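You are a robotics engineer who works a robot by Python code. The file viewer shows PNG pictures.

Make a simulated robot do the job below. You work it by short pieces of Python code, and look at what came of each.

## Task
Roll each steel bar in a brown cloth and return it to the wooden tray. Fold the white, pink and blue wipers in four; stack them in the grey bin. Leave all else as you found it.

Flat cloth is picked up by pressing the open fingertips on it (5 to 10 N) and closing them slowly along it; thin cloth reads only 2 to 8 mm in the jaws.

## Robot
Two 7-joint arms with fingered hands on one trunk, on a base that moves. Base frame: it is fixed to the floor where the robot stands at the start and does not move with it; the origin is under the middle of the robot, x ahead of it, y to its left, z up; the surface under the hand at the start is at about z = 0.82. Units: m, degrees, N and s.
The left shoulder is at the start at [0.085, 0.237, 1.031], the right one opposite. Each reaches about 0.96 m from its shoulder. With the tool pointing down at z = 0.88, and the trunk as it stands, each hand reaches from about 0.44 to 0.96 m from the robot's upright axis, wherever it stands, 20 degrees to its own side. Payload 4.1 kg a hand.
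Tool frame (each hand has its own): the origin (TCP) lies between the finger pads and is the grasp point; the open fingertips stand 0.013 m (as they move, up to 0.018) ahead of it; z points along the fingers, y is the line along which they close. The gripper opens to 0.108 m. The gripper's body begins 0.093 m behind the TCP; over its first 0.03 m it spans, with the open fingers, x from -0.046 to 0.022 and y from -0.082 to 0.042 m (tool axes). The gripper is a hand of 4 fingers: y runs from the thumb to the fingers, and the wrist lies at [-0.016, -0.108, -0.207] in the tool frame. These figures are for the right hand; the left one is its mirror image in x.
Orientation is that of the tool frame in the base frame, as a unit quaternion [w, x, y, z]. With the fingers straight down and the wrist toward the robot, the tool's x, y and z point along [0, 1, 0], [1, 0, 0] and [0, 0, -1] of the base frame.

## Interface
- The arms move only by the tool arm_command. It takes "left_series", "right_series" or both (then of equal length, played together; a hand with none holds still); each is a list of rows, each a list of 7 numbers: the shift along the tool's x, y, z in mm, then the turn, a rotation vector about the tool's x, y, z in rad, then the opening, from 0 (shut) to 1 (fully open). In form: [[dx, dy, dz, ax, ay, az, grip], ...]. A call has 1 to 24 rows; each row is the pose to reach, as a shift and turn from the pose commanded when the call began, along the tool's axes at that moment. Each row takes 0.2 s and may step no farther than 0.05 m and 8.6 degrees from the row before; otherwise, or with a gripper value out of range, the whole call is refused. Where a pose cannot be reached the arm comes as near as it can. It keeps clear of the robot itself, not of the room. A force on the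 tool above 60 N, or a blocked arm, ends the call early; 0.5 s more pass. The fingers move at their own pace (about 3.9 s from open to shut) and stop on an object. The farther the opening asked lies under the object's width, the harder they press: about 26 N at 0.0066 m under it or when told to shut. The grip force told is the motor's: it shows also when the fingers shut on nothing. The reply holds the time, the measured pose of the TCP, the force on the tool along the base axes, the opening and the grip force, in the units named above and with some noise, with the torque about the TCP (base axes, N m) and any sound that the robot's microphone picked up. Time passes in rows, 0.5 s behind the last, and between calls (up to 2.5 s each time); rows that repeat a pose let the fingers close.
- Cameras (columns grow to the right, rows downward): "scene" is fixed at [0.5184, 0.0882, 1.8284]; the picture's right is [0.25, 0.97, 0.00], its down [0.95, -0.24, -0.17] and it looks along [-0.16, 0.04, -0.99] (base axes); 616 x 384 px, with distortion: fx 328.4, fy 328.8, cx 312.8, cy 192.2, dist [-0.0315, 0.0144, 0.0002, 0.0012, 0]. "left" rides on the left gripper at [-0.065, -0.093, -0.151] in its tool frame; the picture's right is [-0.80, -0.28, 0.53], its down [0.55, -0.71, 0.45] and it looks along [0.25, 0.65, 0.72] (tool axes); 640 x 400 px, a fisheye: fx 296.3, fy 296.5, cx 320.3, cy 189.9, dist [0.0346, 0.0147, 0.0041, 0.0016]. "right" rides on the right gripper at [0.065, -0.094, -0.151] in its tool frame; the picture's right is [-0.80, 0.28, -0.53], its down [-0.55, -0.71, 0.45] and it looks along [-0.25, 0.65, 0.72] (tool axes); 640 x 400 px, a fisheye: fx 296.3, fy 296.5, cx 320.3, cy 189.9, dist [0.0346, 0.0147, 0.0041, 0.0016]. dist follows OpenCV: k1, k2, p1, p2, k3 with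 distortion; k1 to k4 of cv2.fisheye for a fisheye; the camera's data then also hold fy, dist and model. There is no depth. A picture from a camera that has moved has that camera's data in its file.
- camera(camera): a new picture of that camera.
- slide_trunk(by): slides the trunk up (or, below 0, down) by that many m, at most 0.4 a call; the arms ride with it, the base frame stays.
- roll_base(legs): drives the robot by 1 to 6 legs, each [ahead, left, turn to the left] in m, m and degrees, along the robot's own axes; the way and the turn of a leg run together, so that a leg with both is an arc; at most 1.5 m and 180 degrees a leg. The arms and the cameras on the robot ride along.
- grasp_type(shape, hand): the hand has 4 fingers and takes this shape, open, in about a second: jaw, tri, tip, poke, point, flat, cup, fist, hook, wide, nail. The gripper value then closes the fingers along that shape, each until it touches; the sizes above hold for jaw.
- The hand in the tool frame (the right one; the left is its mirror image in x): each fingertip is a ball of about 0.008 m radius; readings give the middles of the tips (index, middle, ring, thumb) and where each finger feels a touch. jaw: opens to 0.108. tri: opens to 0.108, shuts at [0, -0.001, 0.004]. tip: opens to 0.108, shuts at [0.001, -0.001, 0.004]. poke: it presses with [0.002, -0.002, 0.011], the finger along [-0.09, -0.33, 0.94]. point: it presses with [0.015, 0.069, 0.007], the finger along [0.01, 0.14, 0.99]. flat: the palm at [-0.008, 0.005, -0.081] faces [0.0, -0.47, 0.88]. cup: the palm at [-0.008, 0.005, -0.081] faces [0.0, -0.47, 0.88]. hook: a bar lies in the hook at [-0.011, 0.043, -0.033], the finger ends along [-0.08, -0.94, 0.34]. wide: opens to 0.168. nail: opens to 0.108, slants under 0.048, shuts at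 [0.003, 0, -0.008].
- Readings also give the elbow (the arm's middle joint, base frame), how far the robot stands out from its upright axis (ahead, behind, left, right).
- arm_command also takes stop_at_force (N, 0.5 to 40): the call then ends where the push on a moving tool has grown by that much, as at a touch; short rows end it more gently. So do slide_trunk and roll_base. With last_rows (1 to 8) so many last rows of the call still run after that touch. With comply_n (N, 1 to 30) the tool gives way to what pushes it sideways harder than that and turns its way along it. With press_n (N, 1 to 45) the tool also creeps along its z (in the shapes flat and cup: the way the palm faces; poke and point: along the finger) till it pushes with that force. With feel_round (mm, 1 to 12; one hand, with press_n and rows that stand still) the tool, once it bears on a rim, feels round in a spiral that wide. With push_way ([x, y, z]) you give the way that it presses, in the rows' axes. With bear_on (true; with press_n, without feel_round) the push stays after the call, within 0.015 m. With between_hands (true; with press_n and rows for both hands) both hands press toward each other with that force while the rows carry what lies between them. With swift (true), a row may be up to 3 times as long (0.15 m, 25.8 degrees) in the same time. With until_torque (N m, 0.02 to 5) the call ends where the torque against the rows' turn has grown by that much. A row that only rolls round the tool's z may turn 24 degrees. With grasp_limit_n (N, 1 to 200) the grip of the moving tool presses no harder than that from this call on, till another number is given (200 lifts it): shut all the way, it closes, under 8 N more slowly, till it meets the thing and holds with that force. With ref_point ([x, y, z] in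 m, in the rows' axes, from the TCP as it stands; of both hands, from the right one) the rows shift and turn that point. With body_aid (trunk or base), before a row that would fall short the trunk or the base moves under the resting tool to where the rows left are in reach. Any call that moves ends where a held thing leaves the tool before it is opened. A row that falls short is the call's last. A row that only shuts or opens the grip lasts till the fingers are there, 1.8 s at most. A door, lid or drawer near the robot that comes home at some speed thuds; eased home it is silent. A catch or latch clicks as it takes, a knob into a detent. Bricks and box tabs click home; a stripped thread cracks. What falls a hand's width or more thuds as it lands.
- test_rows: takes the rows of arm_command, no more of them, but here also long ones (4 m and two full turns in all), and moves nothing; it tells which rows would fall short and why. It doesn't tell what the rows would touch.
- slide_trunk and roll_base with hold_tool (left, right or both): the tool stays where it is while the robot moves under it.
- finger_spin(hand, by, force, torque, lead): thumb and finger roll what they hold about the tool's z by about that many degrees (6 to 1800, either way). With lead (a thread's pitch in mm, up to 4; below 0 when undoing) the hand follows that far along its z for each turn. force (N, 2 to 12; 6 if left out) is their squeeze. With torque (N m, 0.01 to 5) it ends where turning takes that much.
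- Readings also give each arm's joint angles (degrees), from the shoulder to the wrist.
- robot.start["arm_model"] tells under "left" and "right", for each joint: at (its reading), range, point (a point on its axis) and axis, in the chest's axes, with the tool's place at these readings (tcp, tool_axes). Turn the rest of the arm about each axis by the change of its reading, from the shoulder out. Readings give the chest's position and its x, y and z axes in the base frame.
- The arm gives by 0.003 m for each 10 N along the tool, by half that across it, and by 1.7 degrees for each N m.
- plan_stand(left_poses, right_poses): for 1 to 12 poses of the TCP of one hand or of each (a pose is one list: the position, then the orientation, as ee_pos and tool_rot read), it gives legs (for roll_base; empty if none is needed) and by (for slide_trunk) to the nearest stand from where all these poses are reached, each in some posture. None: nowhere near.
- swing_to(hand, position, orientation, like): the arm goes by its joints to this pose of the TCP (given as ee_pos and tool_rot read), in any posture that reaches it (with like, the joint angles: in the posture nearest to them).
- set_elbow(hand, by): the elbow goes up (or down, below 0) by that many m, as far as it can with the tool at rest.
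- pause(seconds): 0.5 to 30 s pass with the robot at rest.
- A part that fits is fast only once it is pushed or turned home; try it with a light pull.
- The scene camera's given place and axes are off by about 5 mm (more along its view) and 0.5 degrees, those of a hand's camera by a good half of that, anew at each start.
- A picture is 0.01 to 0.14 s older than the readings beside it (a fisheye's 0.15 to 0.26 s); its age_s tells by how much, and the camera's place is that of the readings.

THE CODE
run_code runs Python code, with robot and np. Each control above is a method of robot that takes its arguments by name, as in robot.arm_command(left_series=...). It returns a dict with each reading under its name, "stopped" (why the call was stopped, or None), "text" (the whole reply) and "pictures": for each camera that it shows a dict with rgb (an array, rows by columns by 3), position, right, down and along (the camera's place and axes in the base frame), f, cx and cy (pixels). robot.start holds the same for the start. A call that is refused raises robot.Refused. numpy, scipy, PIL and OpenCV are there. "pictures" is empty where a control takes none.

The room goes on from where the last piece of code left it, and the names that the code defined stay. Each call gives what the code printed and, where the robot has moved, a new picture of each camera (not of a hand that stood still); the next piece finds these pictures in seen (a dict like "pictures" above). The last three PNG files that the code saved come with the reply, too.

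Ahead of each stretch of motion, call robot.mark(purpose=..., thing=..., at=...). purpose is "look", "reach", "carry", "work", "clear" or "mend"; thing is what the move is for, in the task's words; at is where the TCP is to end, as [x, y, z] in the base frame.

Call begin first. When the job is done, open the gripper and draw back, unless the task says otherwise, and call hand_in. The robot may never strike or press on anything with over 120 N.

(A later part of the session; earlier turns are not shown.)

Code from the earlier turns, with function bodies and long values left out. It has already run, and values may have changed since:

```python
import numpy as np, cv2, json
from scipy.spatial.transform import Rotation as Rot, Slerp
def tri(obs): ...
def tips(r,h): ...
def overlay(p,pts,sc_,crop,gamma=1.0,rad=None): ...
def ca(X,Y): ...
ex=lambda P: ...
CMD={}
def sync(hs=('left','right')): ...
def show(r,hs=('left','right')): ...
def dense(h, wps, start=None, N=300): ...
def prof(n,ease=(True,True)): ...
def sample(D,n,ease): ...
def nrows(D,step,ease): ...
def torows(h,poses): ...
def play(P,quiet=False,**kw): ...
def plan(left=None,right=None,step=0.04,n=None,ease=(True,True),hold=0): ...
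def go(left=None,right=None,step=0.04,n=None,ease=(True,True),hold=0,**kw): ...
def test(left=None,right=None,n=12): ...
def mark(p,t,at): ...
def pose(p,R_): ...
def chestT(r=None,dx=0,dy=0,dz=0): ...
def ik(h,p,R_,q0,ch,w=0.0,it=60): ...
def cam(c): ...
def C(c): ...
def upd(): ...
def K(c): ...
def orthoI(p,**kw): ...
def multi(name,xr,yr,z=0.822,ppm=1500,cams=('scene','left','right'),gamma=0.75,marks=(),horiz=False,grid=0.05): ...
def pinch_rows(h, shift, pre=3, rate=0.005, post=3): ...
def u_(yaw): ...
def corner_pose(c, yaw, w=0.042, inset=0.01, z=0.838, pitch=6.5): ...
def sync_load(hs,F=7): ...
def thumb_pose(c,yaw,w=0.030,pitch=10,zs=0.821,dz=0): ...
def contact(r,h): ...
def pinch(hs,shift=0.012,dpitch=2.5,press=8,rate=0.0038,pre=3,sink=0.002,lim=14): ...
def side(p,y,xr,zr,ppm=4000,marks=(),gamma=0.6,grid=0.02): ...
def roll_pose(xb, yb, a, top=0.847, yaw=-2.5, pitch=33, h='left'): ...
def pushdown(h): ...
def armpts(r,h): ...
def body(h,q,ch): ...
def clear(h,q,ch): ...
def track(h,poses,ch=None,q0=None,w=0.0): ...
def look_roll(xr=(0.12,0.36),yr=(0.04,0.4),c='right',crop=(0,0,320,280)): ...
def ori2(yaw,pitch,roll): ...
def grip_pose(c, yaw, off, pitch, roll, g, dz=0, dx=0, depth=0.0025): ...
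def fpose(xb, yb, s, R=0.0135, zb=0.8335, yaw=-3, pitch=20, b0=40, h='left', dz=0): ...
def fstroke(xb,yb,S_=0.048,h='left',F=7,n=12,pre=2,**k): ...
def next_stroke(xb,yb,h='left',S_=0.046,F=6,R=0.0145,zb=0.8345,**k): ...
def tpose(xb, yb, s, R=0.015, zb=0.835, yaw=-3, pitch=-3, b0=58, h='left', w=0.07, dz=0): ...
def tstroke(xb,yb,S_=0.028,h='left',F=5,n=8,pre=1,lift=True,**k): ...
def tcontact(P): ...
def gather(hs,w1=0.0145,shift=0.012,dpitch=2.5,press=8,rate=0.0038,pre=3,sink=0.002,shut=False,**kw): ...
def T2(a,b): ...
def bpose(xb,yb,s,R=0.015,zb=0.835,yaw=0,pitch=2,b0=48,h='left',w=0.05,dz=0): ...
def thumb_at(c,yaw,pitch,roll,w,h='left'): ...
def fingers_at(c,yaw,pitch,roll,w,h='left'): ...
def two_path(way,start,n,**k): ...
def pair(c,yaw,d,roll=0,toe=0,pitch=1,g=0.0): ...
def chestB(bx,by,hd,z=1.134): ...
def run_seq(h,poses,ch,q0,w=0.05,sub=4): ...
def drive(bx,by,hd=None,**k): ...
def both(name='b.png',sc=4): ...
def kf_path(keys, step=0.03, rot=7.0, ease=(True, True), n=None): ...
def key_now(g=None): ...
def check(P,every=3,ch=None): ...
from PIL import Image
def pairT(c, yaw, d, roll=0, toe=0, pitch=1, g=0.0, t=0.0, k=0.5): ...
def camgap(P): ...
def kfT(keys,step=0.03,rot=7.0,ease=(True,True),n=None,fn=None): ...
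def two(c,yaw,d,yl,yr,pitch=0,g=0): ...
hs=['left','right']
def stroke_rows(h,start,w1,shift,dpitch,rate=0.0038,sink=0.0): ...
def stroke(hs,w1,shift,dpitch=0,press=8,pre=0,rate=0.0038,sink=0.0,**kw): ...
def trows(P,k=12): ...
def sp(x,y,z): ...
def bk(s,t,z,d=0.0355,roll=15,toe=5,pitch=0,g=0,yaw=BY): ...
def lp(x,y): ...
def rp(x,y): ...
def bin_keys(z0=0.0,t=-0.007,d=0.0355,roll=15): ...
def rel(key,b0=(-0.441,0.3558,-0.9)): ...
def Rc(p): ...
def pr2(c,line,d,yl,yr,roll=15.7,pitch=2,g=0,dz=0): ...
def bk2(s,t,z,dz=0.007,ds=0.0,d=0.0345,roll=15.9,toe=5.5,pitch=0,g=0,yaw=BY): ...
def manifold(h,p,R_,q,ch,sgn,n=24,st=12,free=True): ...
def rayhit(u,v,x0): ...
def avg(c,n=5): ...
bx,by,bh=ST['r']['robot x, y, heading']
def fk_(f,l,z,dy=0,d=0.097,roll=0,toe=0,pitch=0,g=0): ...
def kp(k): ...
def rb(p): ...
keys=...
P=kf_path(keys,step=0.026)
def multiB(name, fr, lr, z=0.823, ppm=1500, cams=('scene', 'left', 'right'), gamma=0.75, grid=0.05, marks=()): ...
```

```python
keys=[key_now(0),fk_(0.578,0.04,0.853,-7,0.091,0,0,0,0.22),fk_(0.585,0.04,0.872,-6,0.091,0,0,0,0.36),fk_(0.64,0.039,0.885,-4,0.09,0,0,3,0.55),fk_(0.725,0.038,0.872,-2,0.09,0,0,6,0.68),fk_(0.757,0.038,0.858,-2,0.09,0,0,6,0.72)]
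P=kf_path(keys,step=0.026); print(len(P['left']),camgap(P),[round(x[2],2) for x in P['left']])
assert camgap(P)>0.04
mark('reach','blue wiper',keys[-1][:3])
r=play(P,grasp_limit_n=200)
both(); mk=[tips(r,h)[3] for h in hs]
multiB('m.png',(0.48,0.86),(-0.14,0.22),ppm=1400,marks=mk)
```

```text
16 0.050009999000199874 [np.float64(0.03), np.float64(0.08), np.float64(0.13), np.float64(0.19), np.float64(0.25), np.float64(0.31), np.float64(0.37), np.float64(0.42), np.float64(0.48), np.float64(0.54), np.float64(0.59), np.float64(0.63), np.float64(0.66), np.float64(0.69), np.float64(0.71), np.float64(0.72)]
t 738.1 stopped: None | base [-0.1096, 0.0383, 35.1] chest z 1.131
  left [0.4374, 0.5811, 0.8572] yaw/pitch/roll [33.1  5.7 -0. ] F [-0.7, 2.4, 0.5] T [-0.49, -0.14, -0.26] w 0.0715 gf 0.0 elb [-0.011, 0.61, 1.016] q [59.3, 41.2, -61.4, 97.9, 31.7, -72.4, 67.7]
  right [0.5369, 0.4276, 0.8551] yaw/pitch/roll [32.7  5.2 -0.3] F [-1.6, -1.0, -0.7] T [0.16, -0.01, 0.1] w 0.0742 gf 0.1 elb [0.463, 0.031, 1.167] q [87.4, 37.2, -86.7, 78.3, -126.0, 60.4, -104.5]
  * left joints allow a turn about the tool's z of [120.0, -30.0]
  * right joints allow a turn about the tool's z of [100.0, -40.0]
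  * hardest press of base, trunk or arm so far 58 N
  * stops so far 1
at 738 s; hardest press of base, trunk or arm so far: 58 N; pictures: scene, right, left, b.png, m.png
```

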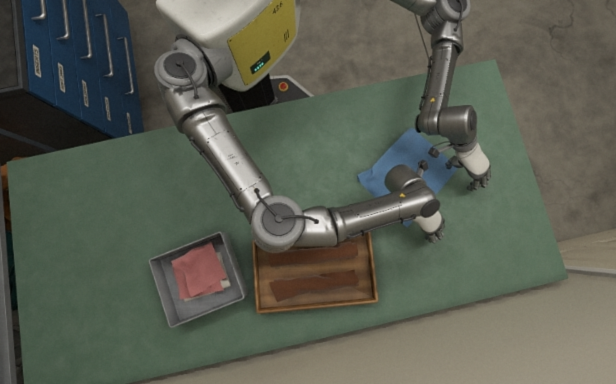

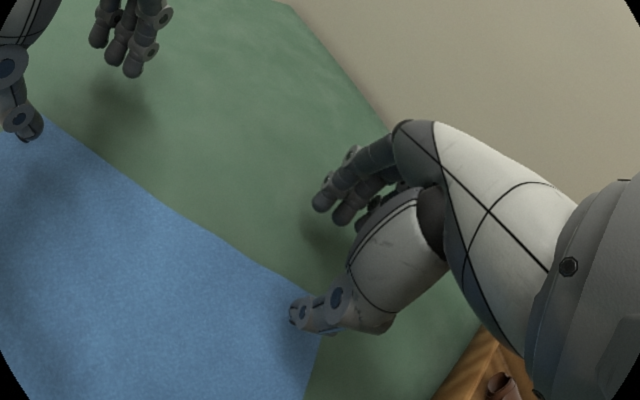

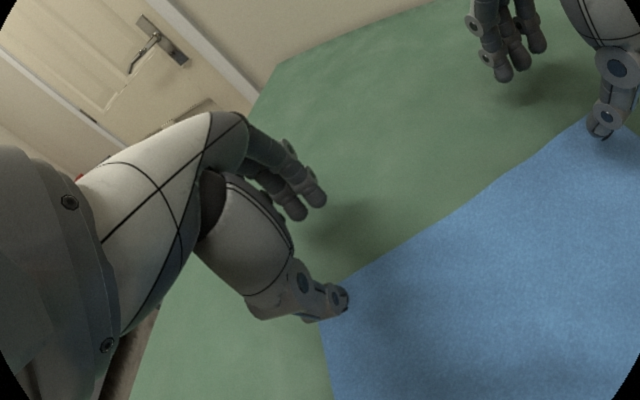

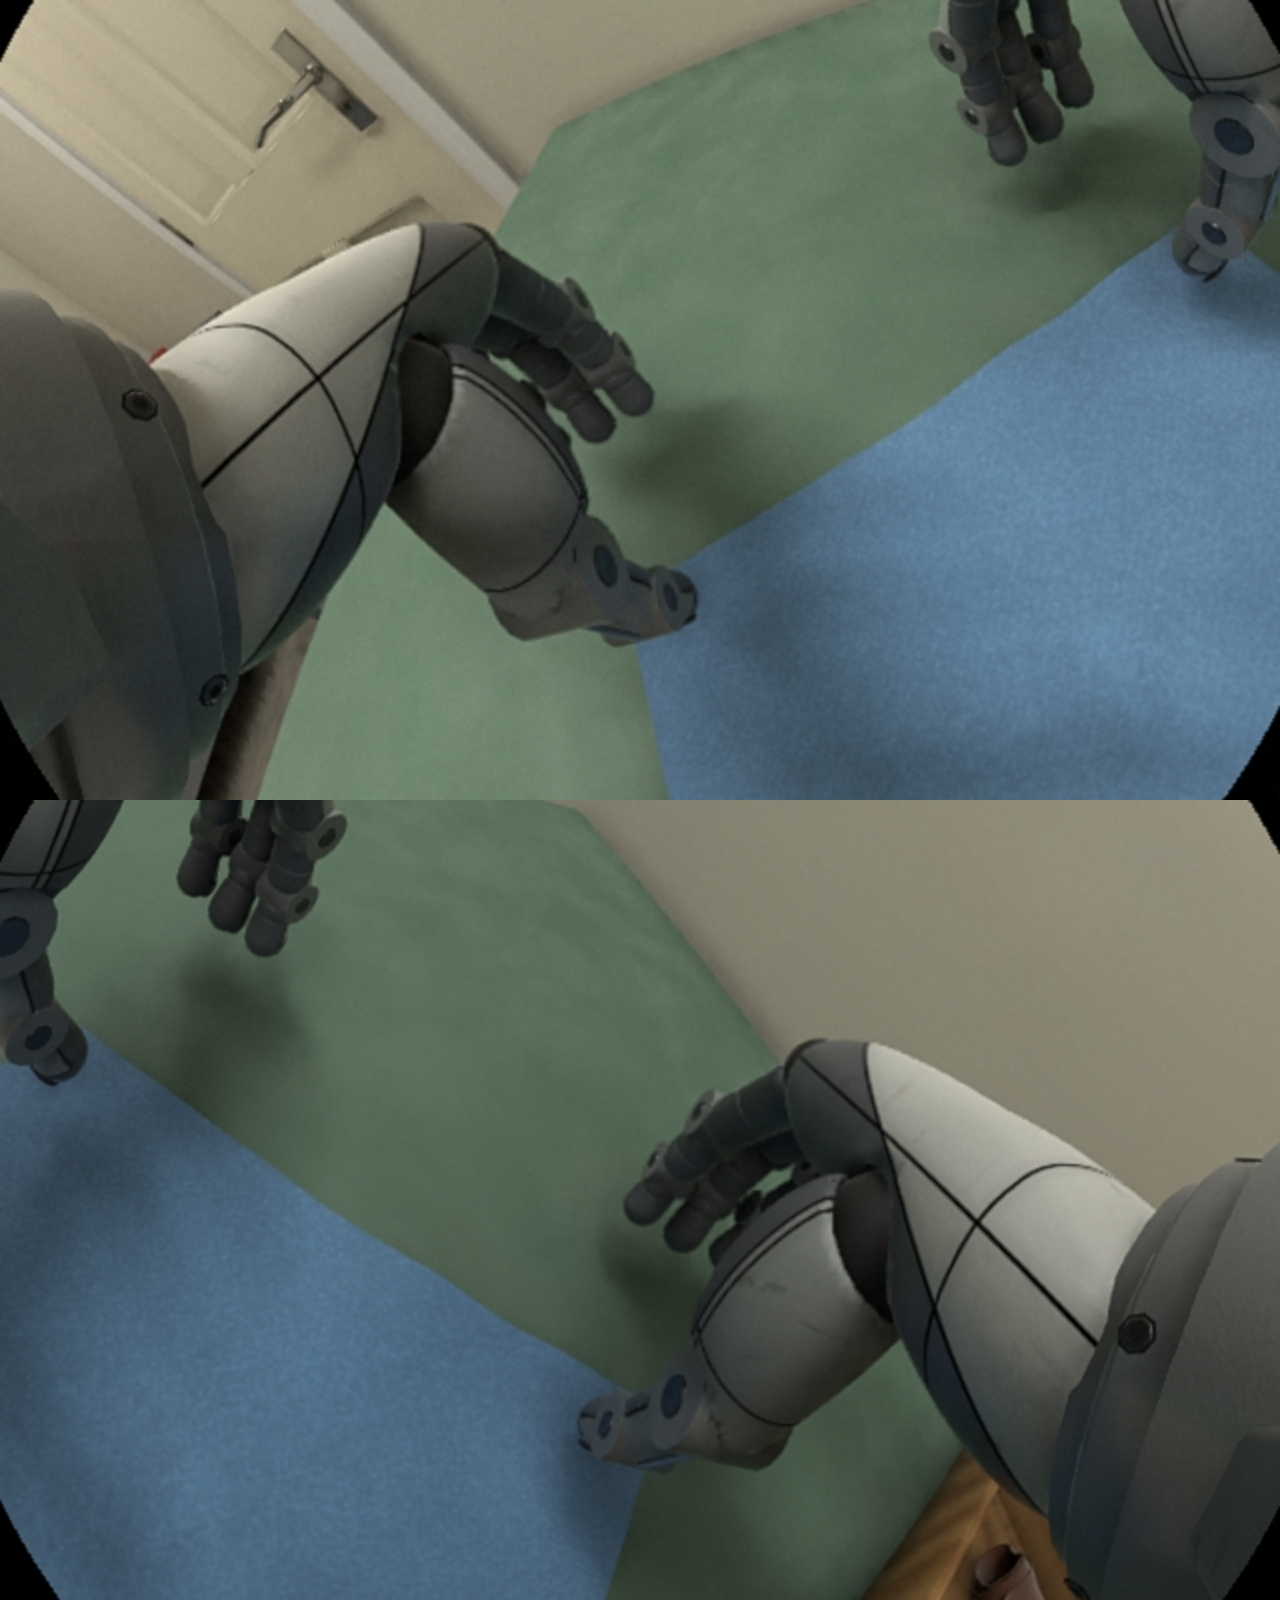

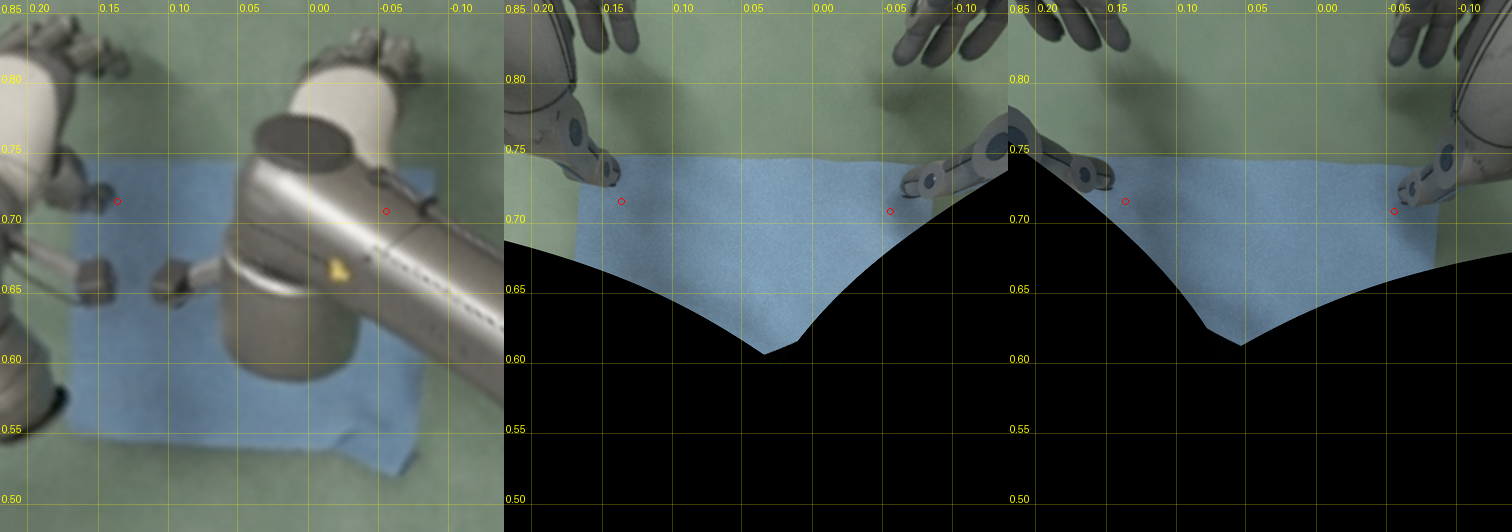

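```python
g=0.088/0.108
k1=fk_(0.764,0.038,0.8375,-2,0.09,0,0,3,g)
P=kf_path([key_now(),k1],step=0.01,n=4); 
P2=kf_path([k1,fk_(0.876,0.036,0.8375,-2,0.09,0,0,3,g)],step=0.011)
for h in hs: P2[h]=[P[h][-1]]*2+P2[h]
check(P2,every=4); print(len(P2['left']))
mark('work','blue wiper',fk_(0.876,0.036,0.836)[:3])
r=play(P,quiet=True)
r=play(P2,press_n=5); sync_load(hs,4)
for h in hs: print(tips(r,h).round(4))
both(); multiB('m.png',(0.52,0.90),(-0.14,0.22),ppm=1400)
```

```text
left err 0.0000 margin [(44, 5), (48, 5), (45, 3), (40, 3)] clear 0.134 [ 70.  28. -64.  60.  44. -57.  51.]
right err 0.0000 margin [(41, 7), (36, 3), (19, 3), (14, 3)] clear 0.129 [  86.   21.  -89.   34. -104.   46. -138.]
14
t 742.7 stopped: None | base [-0.1096, 0.0383, 35.1] chest z 1.1311
  left [0.536, 0.6475, 0.8343] yaw/pitch/roll [33.   2.7  0. ] F [-0.6, 1.6, 3.1] T [-0.55, -0.02, -0.14] w 0.0883 gf 0.1 elb [0.085, 0.551, 1.036] q [68.7, 27.0, -62.3, 59.3, 42.7, -57.8, 50.0]
  right [0.6358, 0.4942, 0.8342] yaw/pitch/roll [33.1  2.1 -0.2] F [-2.0, -2.5, 5.6] T [0.2, 0.11, 0.17] w 0.0902 gf 0.0 elb [0.418, 0.116, 1.113] q [83.7, 21.0, -80.2, 32.7, -110.6, 48.8, -140.0]
  * left joints allow a turn about the tool's z of [40.0, -20.0]
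  * right joints allow a turn about the tool's z of [30.0, -10.0]
  * hardest press of base, trunk or arm so far 58 N
  * stops so far 1
[[0.5839 0.6671 0.8322]
 [0.5742 0.6838 0.8322]
 [0.5636 0.6993 0.8357]
 [0.4903 0.6251 0.8289]]
[[0.674  0.5302 0.8313]
 [0.6838 0.5151 0.831 ]
 [0.6946 0.4995 0.8353]
 [0.5954 0.4607 0.8291]]
at 743 s; hardest press of base, trunk or arm so far: 58 N; pictures: scene, right, left, b.png, m.png
```

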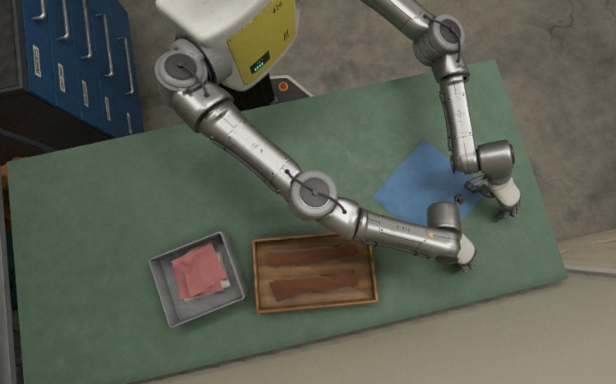

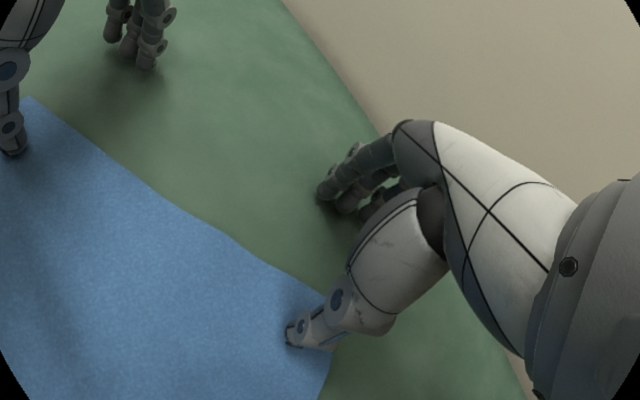

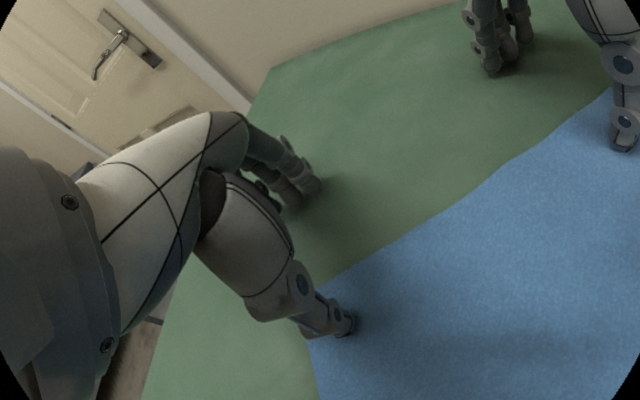

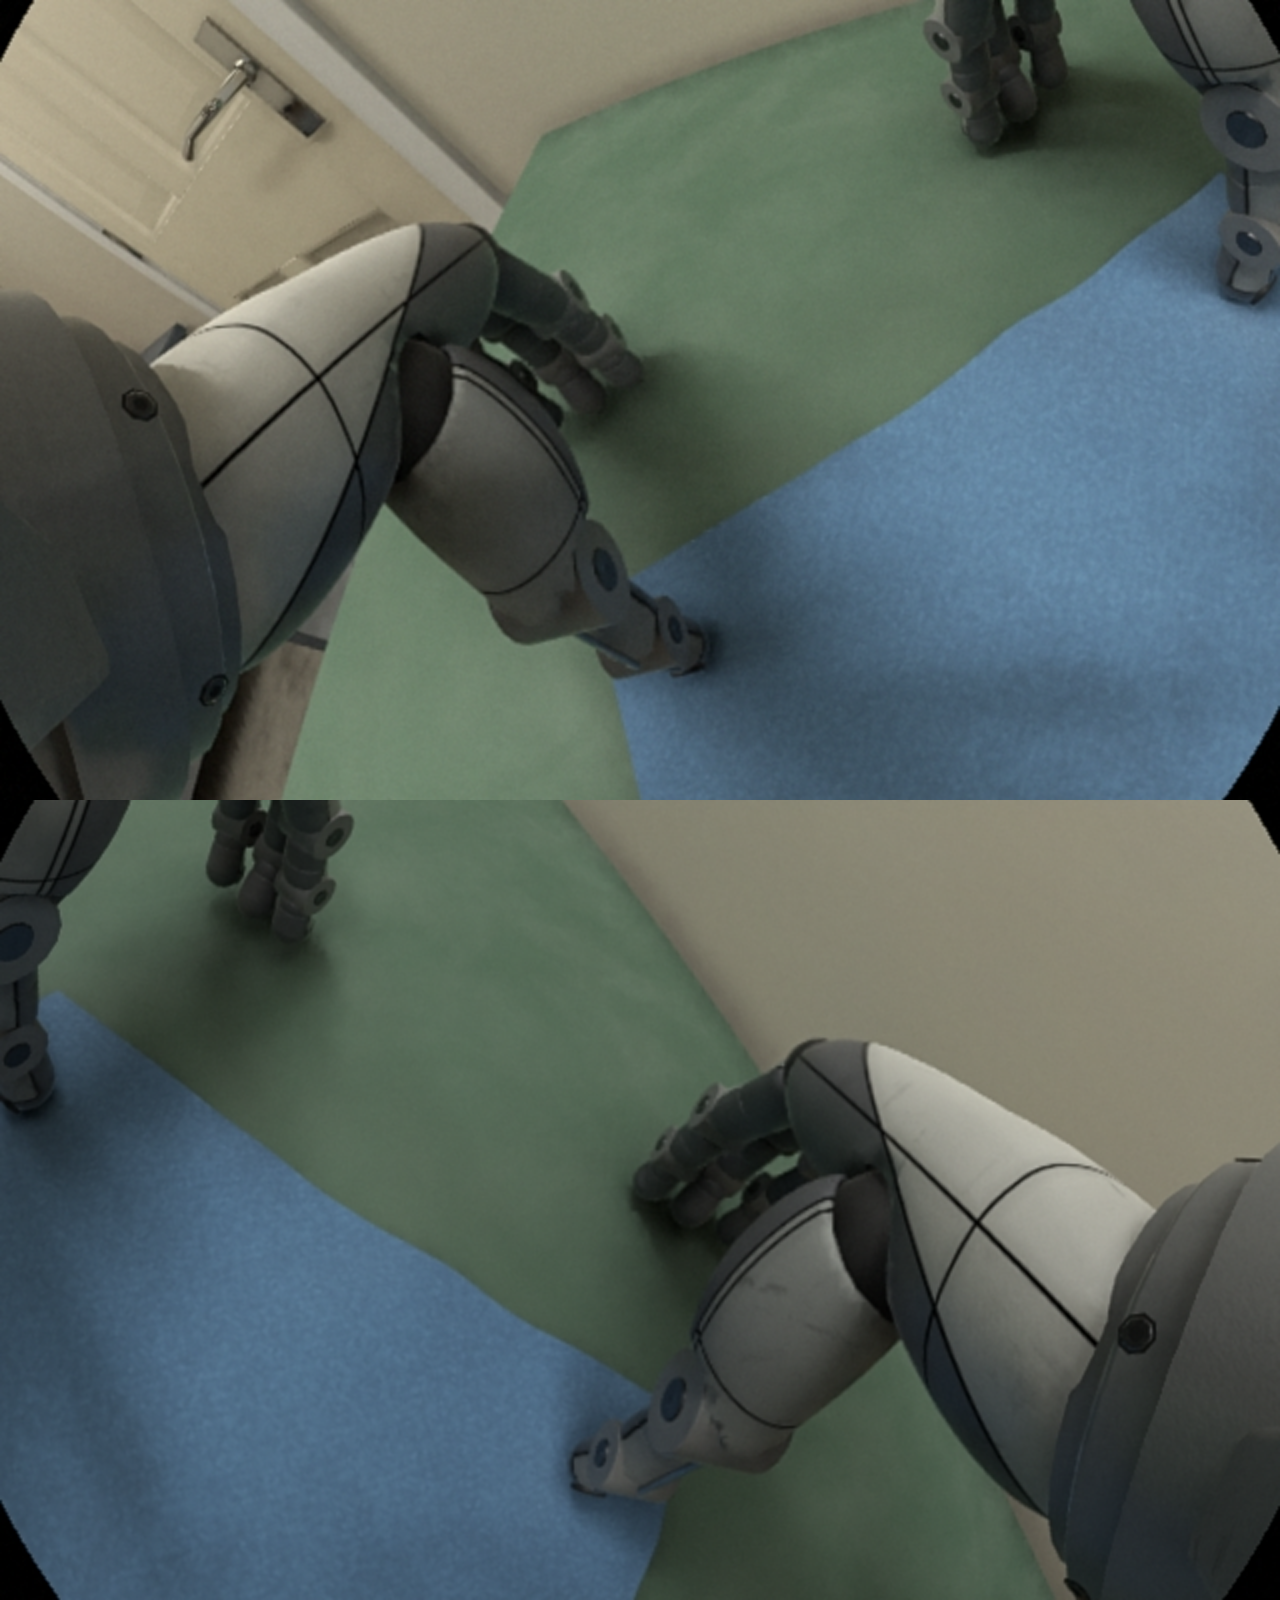

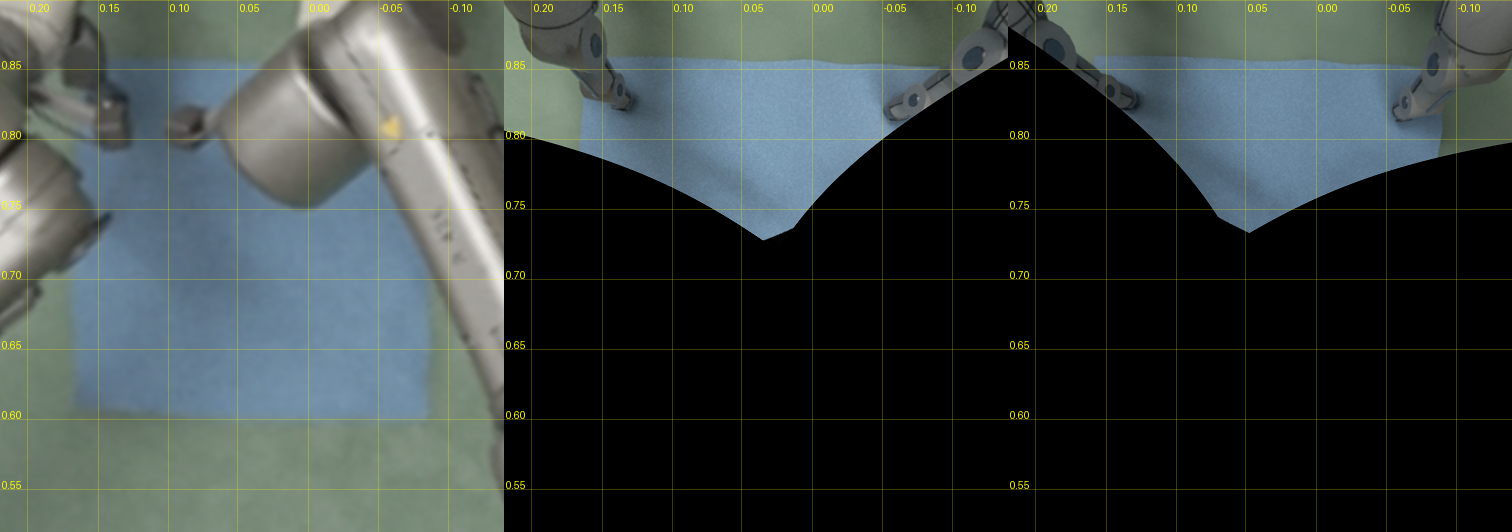

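```python
g=0.066/0.108
kE=fk_(0.7285,0.0385,0.8345,-1.9,0.105,0,0,0.5,g)
k0=key_now(); kU=list(k0); kU[2]=0.848
keys=[k0,fk_(0.868,0.036,0.85,-2,0.091,0,0,2,0.8),fk_(0.80,0.038,0.86,-2,0.099,0,0,1,0.7),fk_(0.736,0.0385,0.85,-1.9,0.1045,0,0,0.5,g),kE]
P=kf_path(keys,step=0.024); print(len(P['left']),camgap(P))
mark('reach','blue wiper',kE[:3])
r=play(P)
mark('work','blue wiper',kE[:3])
r=gather(hs,w1=0.018,shift=-0.019,dpitch=0,press=9.5,pre=3,sink=0.0015)
both(); multiB('m.png',(0.52,0.90),(-0.14,0.22),ppm=1400)
```

```text
9 0.05207853226668258
t 745.0 stopped: None | base [-0.1095, 0.0383, 35.1] chest z 1.132
  left [0.4068, 0.5763, 0.8337] yaw/pitch/roll [33.5  1.   0. ] F [1.2, 1.7, 1.4] T [-0.37, 0.07, 0.0] w 0.0676 gf 0.1 elb [-0.027, 0.611, 1.002] q [55.9, 42.0, -59.5, 100.4, 34.3, -75.4, 66.3]
  right [0.5219, 0.4009, 0.834] yaw/pitch/roll [33.1  0.9 -0. ] F [-0.7, 1.2, 4.0] T [-0.11, 0.03, -0.01] w 0.0654 gf 0.1 elb [0.469, 0.015, 1.161] q [85.8, 39.4, -87.7, 81.2, -123.0, 60.1, -105.2]
  * left joints allow a turn about the tool's z of [130.0, -40.0]
  * right joints allow a turn about the tool's z of [110.0, -40.0]
  * hardest press of base, trunk or arm so far 58 N
  * stops so far 1
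t 748.7 stopped: None | base [-0.1095, 0.0383, 35.1] chest z 1.132
  left [0.3926, 0.566, 0.8315] yaw/pitch/roll [33.5  1.5 -0.2] F [2.7, 2.3, 10.8] T [-0.15, 0.02, -0.16] w 0.0143 gf 2.0 elb [-0.038, 0.613, 0.995] q [54.1, 42.9, -59.3, 104.0, 32.5, -76.6, 67.9]
  right [0.5065, 0.3919, 0.8319] yaw/pitch/roll [33.1  1.7  0.2] F [1.2, 0.6, 10.9] T [0.54, -0.14, -0.12] w 0.0154 gf 3.2 elb [0.471, 0.009, 1.162] q [85.7, 40.2, -88.0, 85.5, -125.4, 61.4, -101.3]
  * left_touch [None, None, None, [-0.0046, -0.0104, 0.0108]]
  * left joints allow a turn about the tool's z of [150.0, -40.0]
  * right joints allow a turn about the tool's z of [120.0, -40.0]
  * hardest press of base, trunk or arm so far 58 N
  * stops so far 1
left [[-0.0087, 0.0117, 0.0036], [0.01, 0.0134, 0.0031], [0.0269, 0.0106, 0.0008], [-0.0013, -0.008, 0.0009]] tips z [0.8282 0.8287 0.8309 0.8304]
right [[0.0085, 0.0127, 0.0027], [-0.0099, 0.0139, 0.003], [-0.0284, 0.0109, -0.0001], [0.0017, -0.005, 0.0008]] tips z [0.8296 0.8293 0.8323 0.831 ]
at 749 s; hardest press of base, trunk or arm so far: 58 N; pictures: scene, right, left, b.png, m.png
```

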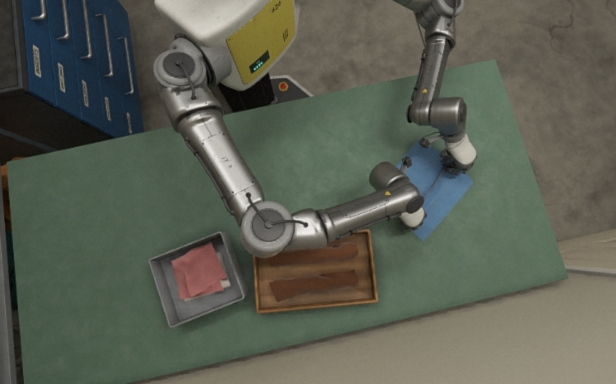

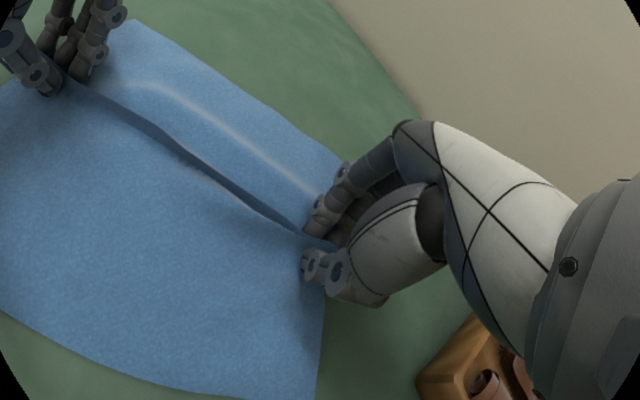

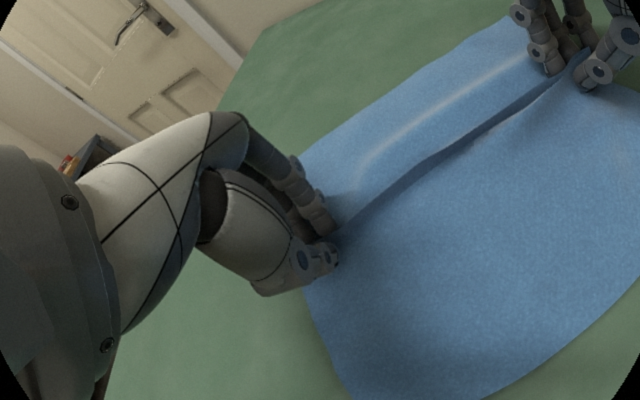

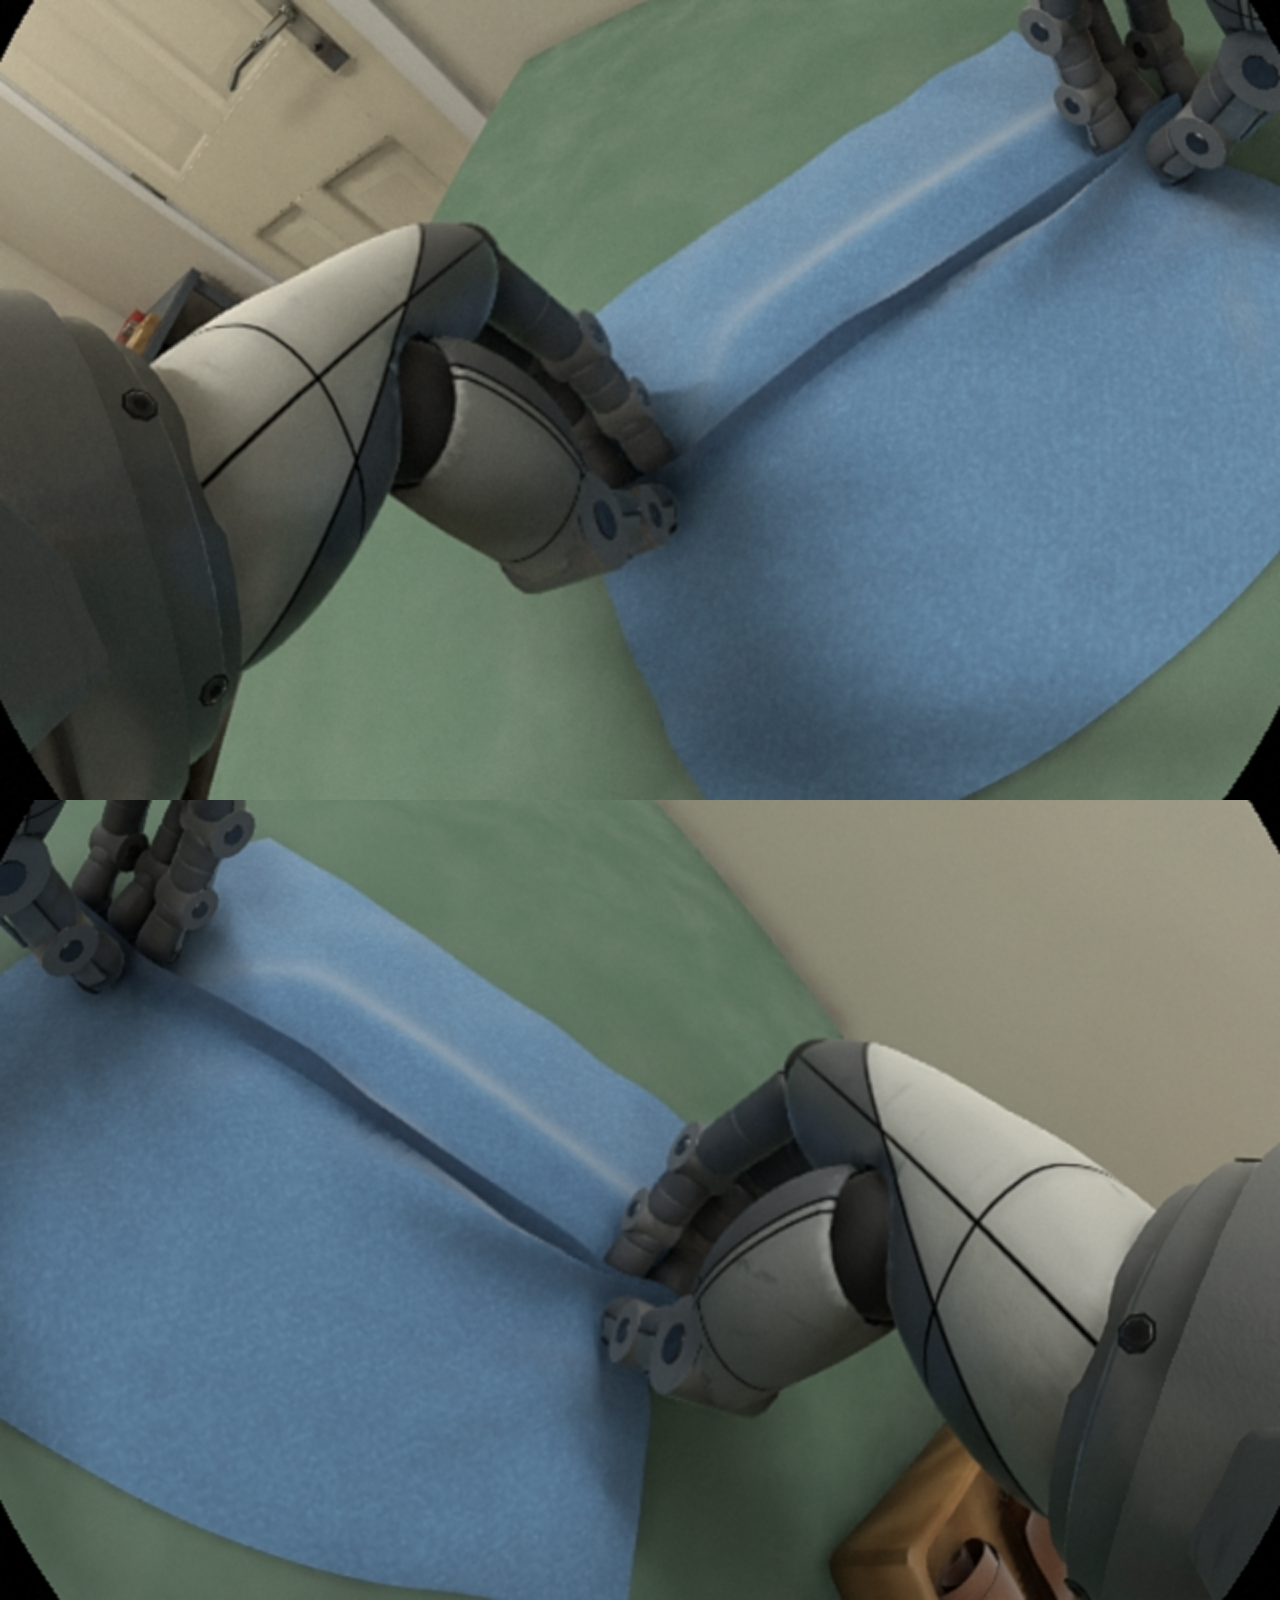

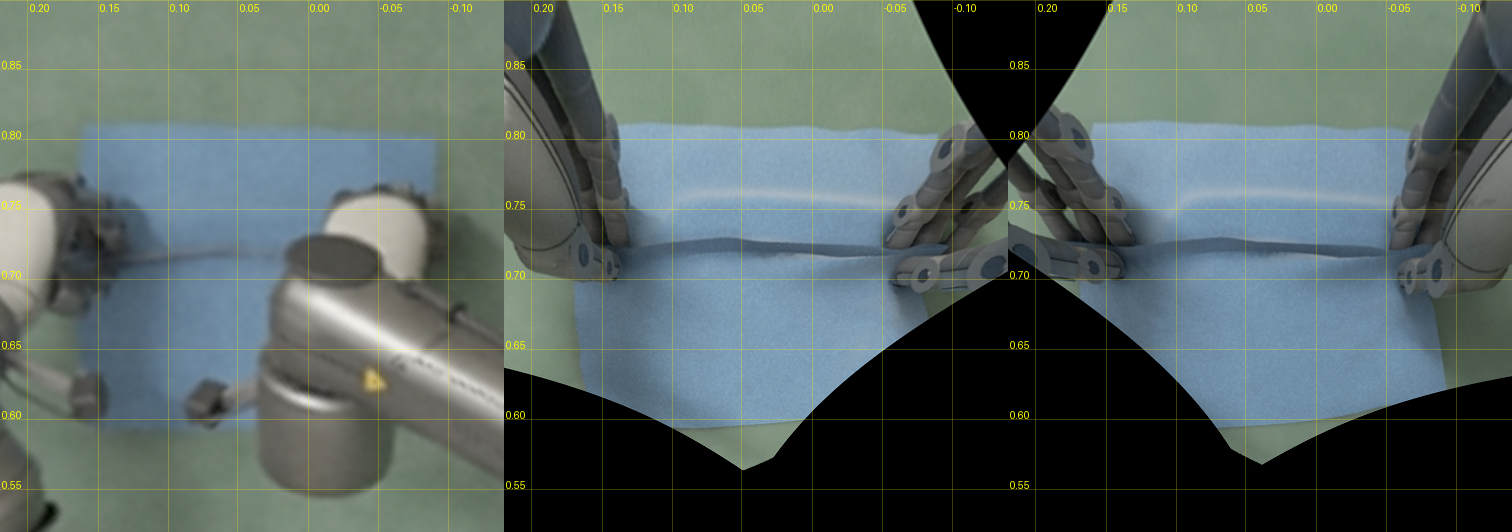

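```python
k0=key_now(); print(rb(k0[:3]),np.round(k0,3))
g=0.086/0.108
kE=fk_(0.6765,0.0385,0.8348,-1.9,0.105,0,0,1.3,g)
keys=[k0,fk_(0.709,0.0385,0.841,-1.9,0.105,0,0,-1,0.026/0.108),fk_(0.68,0.0385,0.842,-1.9,0.105,0,0,0,0.08/0.108),kE]
P=kf_path(keys,n=13); print([round(x[2]*0.108,3) for x in P['left']])
mark('mend','blue wiper',kE[:3])
r=play(P,quiet=True); print([r[h+'_gripper_width'] for h in hs])
r=stroke(hs,0.058,0.014,0.0,press=8,pre=3,sink=0.0005)
both(); multiB('m.png',(0.52,0.90),(-0.14,0.22),ppm=1400)
```

```text
[0.711 0.039 0.829] [ 0.45   0.479  0.829 33.194  0.104  0.185 -0.203  1.641  0.167]
[np.float64(0.021), np.float64(0.026), np.float64(0.032), np.float64(0.038), np.float64(0.044), np.float64(0.05), np.float64(0.056), np.float64(0.062), np.float64(0.068), np.float64(0.073), np.float64(0.079), np.float64(0.084), np.float64(0.086)]
[0.0833, 0.0733]
t 755.2 stopped: None | base [-0.1096, 0.0383, 35.1] chest z 1.1319
  left [0.3749, 0.5538, 0.8327] yaw/pitch/roll [33.   0.7  0.2] F [-0.1, 1.5, 9.1] T [-0.33, -0.03, -0.22] w 0.0505 gf 0.1 elb [-0.048, 0.615, 0.992] q [52.8, 44.0, -58.7, 108.3, 32.6, -79.2, 68.5]
  right [0.4904, 0.3768, 0.8313] yaw/pitch/roll [33.1  0.8 -0.2] F [-0.8, 0.0, 2.7] T [0.24, -0.1, -0.08] w 0.0325 gf 6.6 elb [0.473, 0.001, 1.166] q [85.9, 41.6, -88.4, 89.9, -125.5, 63.4, -99.0]
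  * left joints allow a turn about the tool's z of [220.0, -40.0]
  * right joints allow a turn about the tool's z of [130.0, -40.0]
  * hardest press of base, trunk or arm so far 58 N
  * stops so far 1
left [[-0.009, 0.0349, 0.0043], [0.0113, 0.035, 0.0042], [0.0275, 0.0368, 0.0], [0.0036, -0.0319, 0.0017]] tips [[0.4091, 0.5653, 0.8288], [0.3981, 0.5824, 0.8289], [0.3908, 0.5969, 0.8332], [0.3462, 0.5395, 0.8306]]
right [[0.0064, 0.0154, 0.001], [-0.01, 0.0229, 0.0016], [-0.0285, 0.0271, 0.0005], [0.0019, -0.0074, -0.0026]] tips [[0.4998, 0.3906, 0.8305], [0.5151, 0.3809, 0.8301], [0.5287, 0.3677, 0.8313], [0.4831, 0.3743, 0.8338]]
at 757 s; hardest press of base, trunk or arm so far: 58 N; pictures: scene, right, left, b.png, m.png
```

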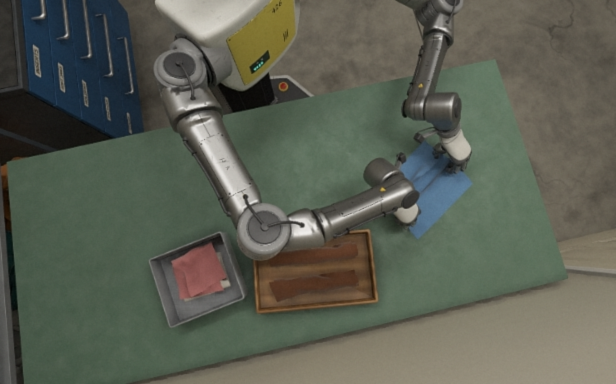

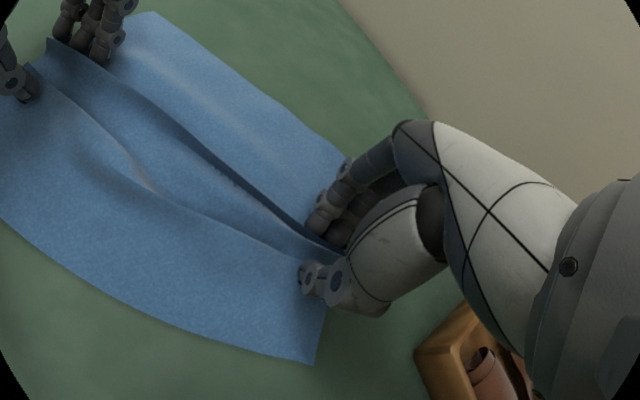

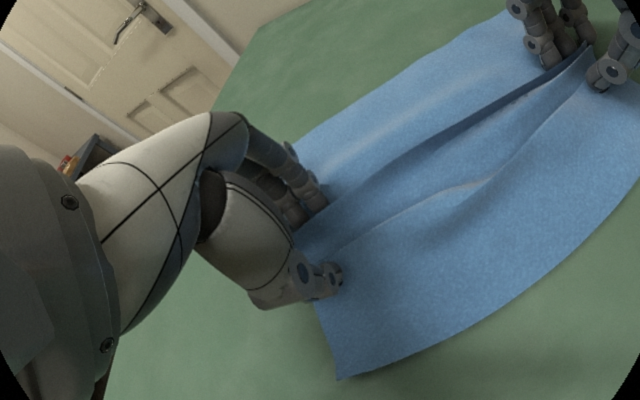

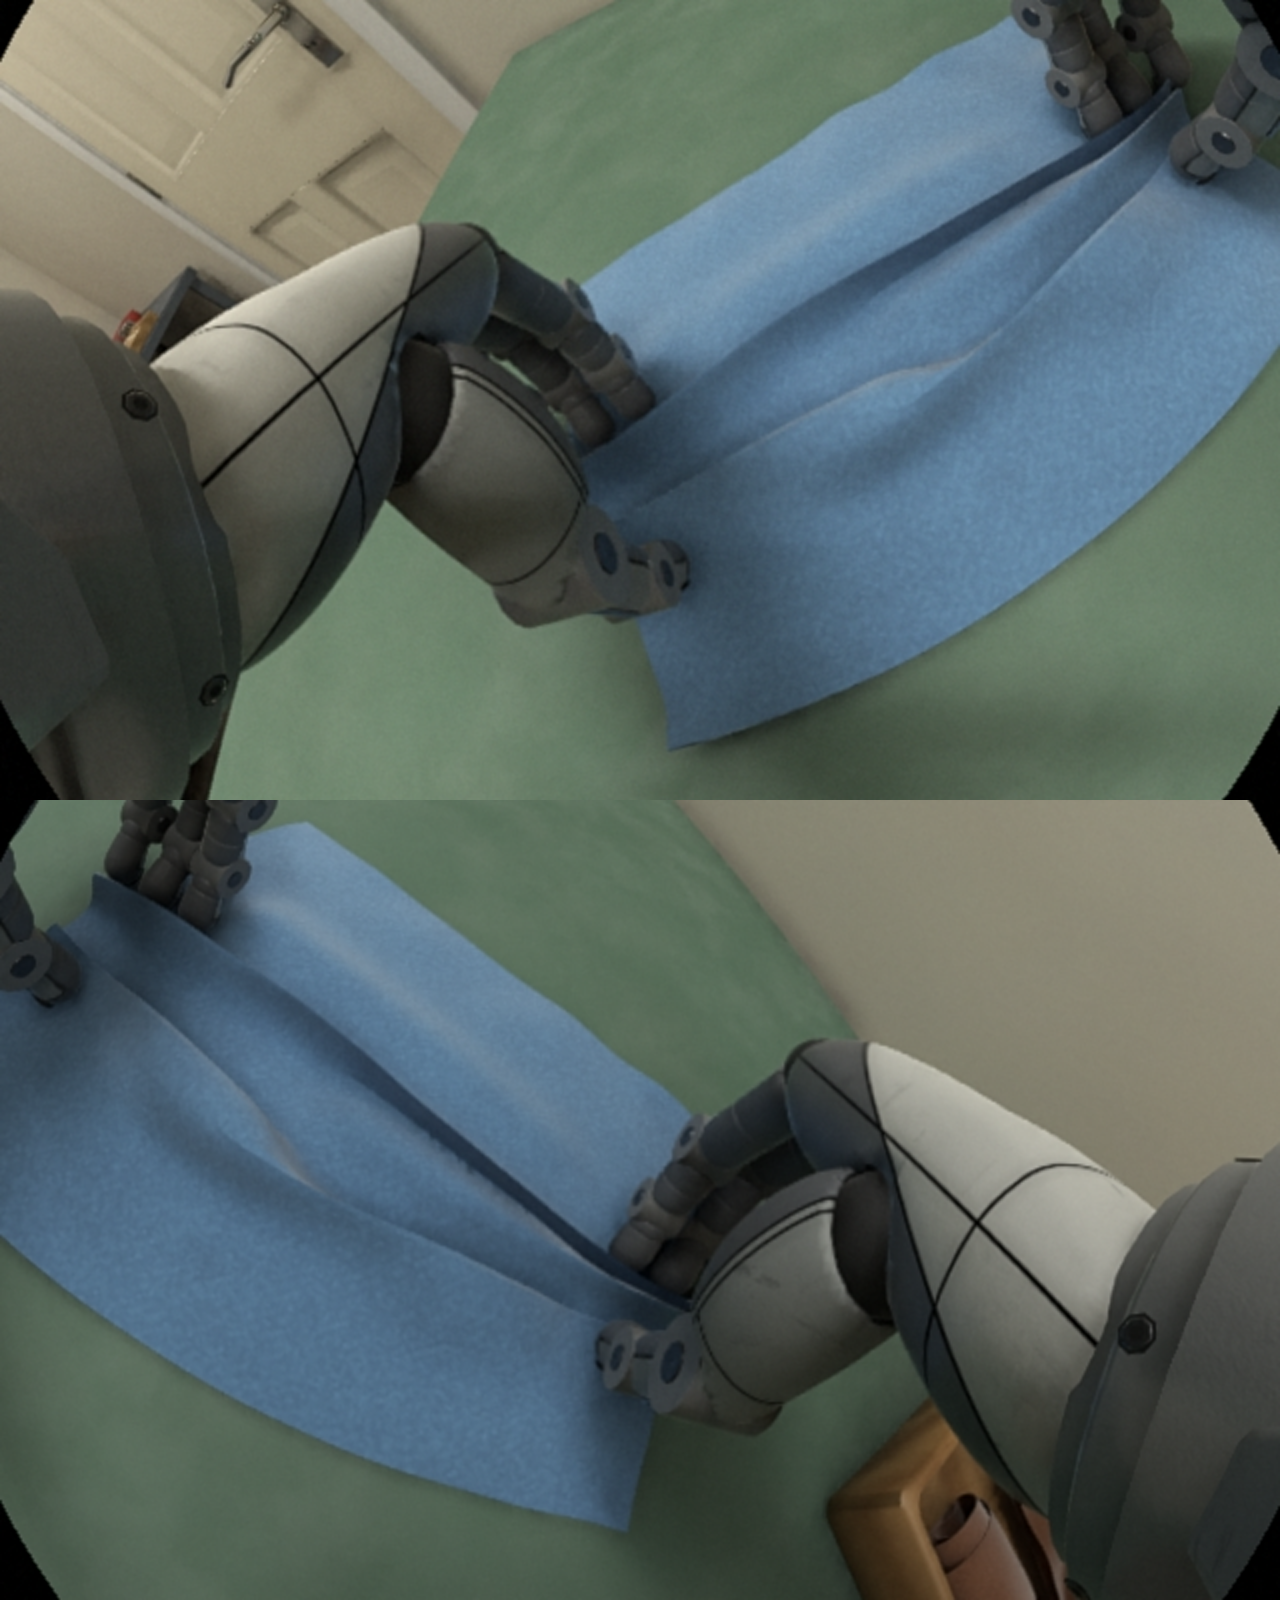

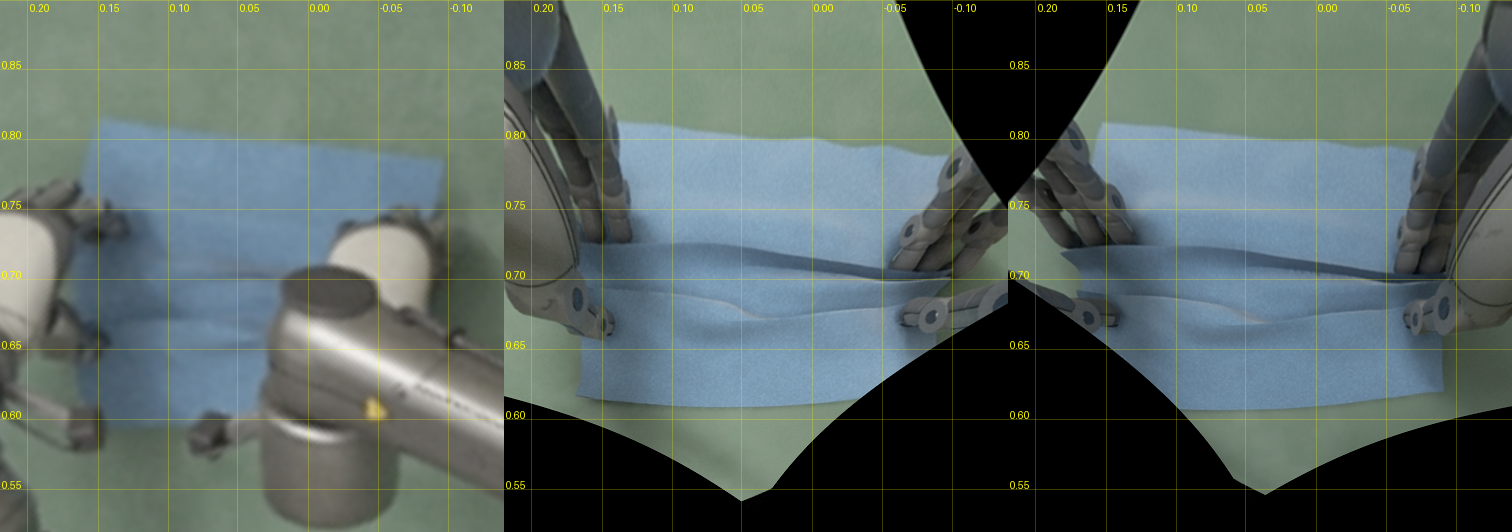

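```python
def stroke2(spec,n,press=8,pre=0,**kw):
    # spec: hand -> (w0,w1,shift,dpitch,sink)
    P={}
    for h,(w0,w1,sh,dp,sk) in spec.items():
        p,R_=CMD[h]; u=R_[:,1]*[1,1,0]; u/=np.linalg.norm(u); ax=np.cross(u,[0,0,1.])
        P[h]=[(p,R_,w0/0.108)]*pre+[(p+u*sh*s-[0,0,sk*s],Rot.from_rotvec(ax*np.radians(dp*s)).as_matrix()@R_,(w0+(w1-w0)*s)/0.108) for s in np.arange(1,n+1)/n]
    r=play(P,press_n=press,**kw); sync_load(list(spec),press-1)
    for h in spec: print(h,[rb(t).tolist() for t in tips(r,h)])
    return r
mark('mend','blue wiper',fk_(0.662,0.0385,0.834)[:3])
r=stroke2({'left':(0.056,0.095,-0.021,0.5,-0.001),'right':(0.04,0.095,-0.038,0.5,-0.003)},12,press=7,grasp_limit_n=200)
both(); multiB('m.png',(0.52,0.90),(-0.14,0.22),ppm=1400)
```

```text
t 759.6 stopped: None | base [-0.1096, 0.0383, 35.1] chest z 1.132
  left [0.3576, 0.5428, 0.8319] yaw/pitch/roll [33.   1.1  0.2] F [0.9, 1.3, 6.9] T [-0.21, -0.15, -0.27] w 0.0966 gf 0.1 elb [-0.061, 0.617, 0.987] q [51.0, 45.1, -58.6, 112.5, 30.9, -81.0, 70.2]
  right [0.458, 0.3565, 0.8322] yaw/pitch/roll [33.1  1.1 -0.2] F [-2.9, -1.7, 4.2] T [0.34, -0.45, -0.06] w 0.0989 gf 7.6 elb [0.475, -0.007, 1.171] q [86.2, 43.0, -88.7, 98.2, -128.2, 67.4, -92.6]
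  * left joints allow a turn about the tool's z of [230.0, -40.0]
  * right joints allow a turn about the tool's z of [300.0, -40.0]
  * hardest press of base, trunk or arm so far 58 N
  * stops so far 1
left [[0.727, 0.133, 0.829], [0.732, 0.152, 0.829], [0.728, 0.17, 0.831], [0.615, 0.154, 0.829]]
right [[0.703, -0.059, 0.829], [0.707, -0.078, 0.83], [0.701, -0.096, 0.832], [0.586, -0.07, 0.83]]
at 761 s; hardest press of base, trunk or arm so far: 58 N; pictures: scene, right, left, b.png, m.png
```

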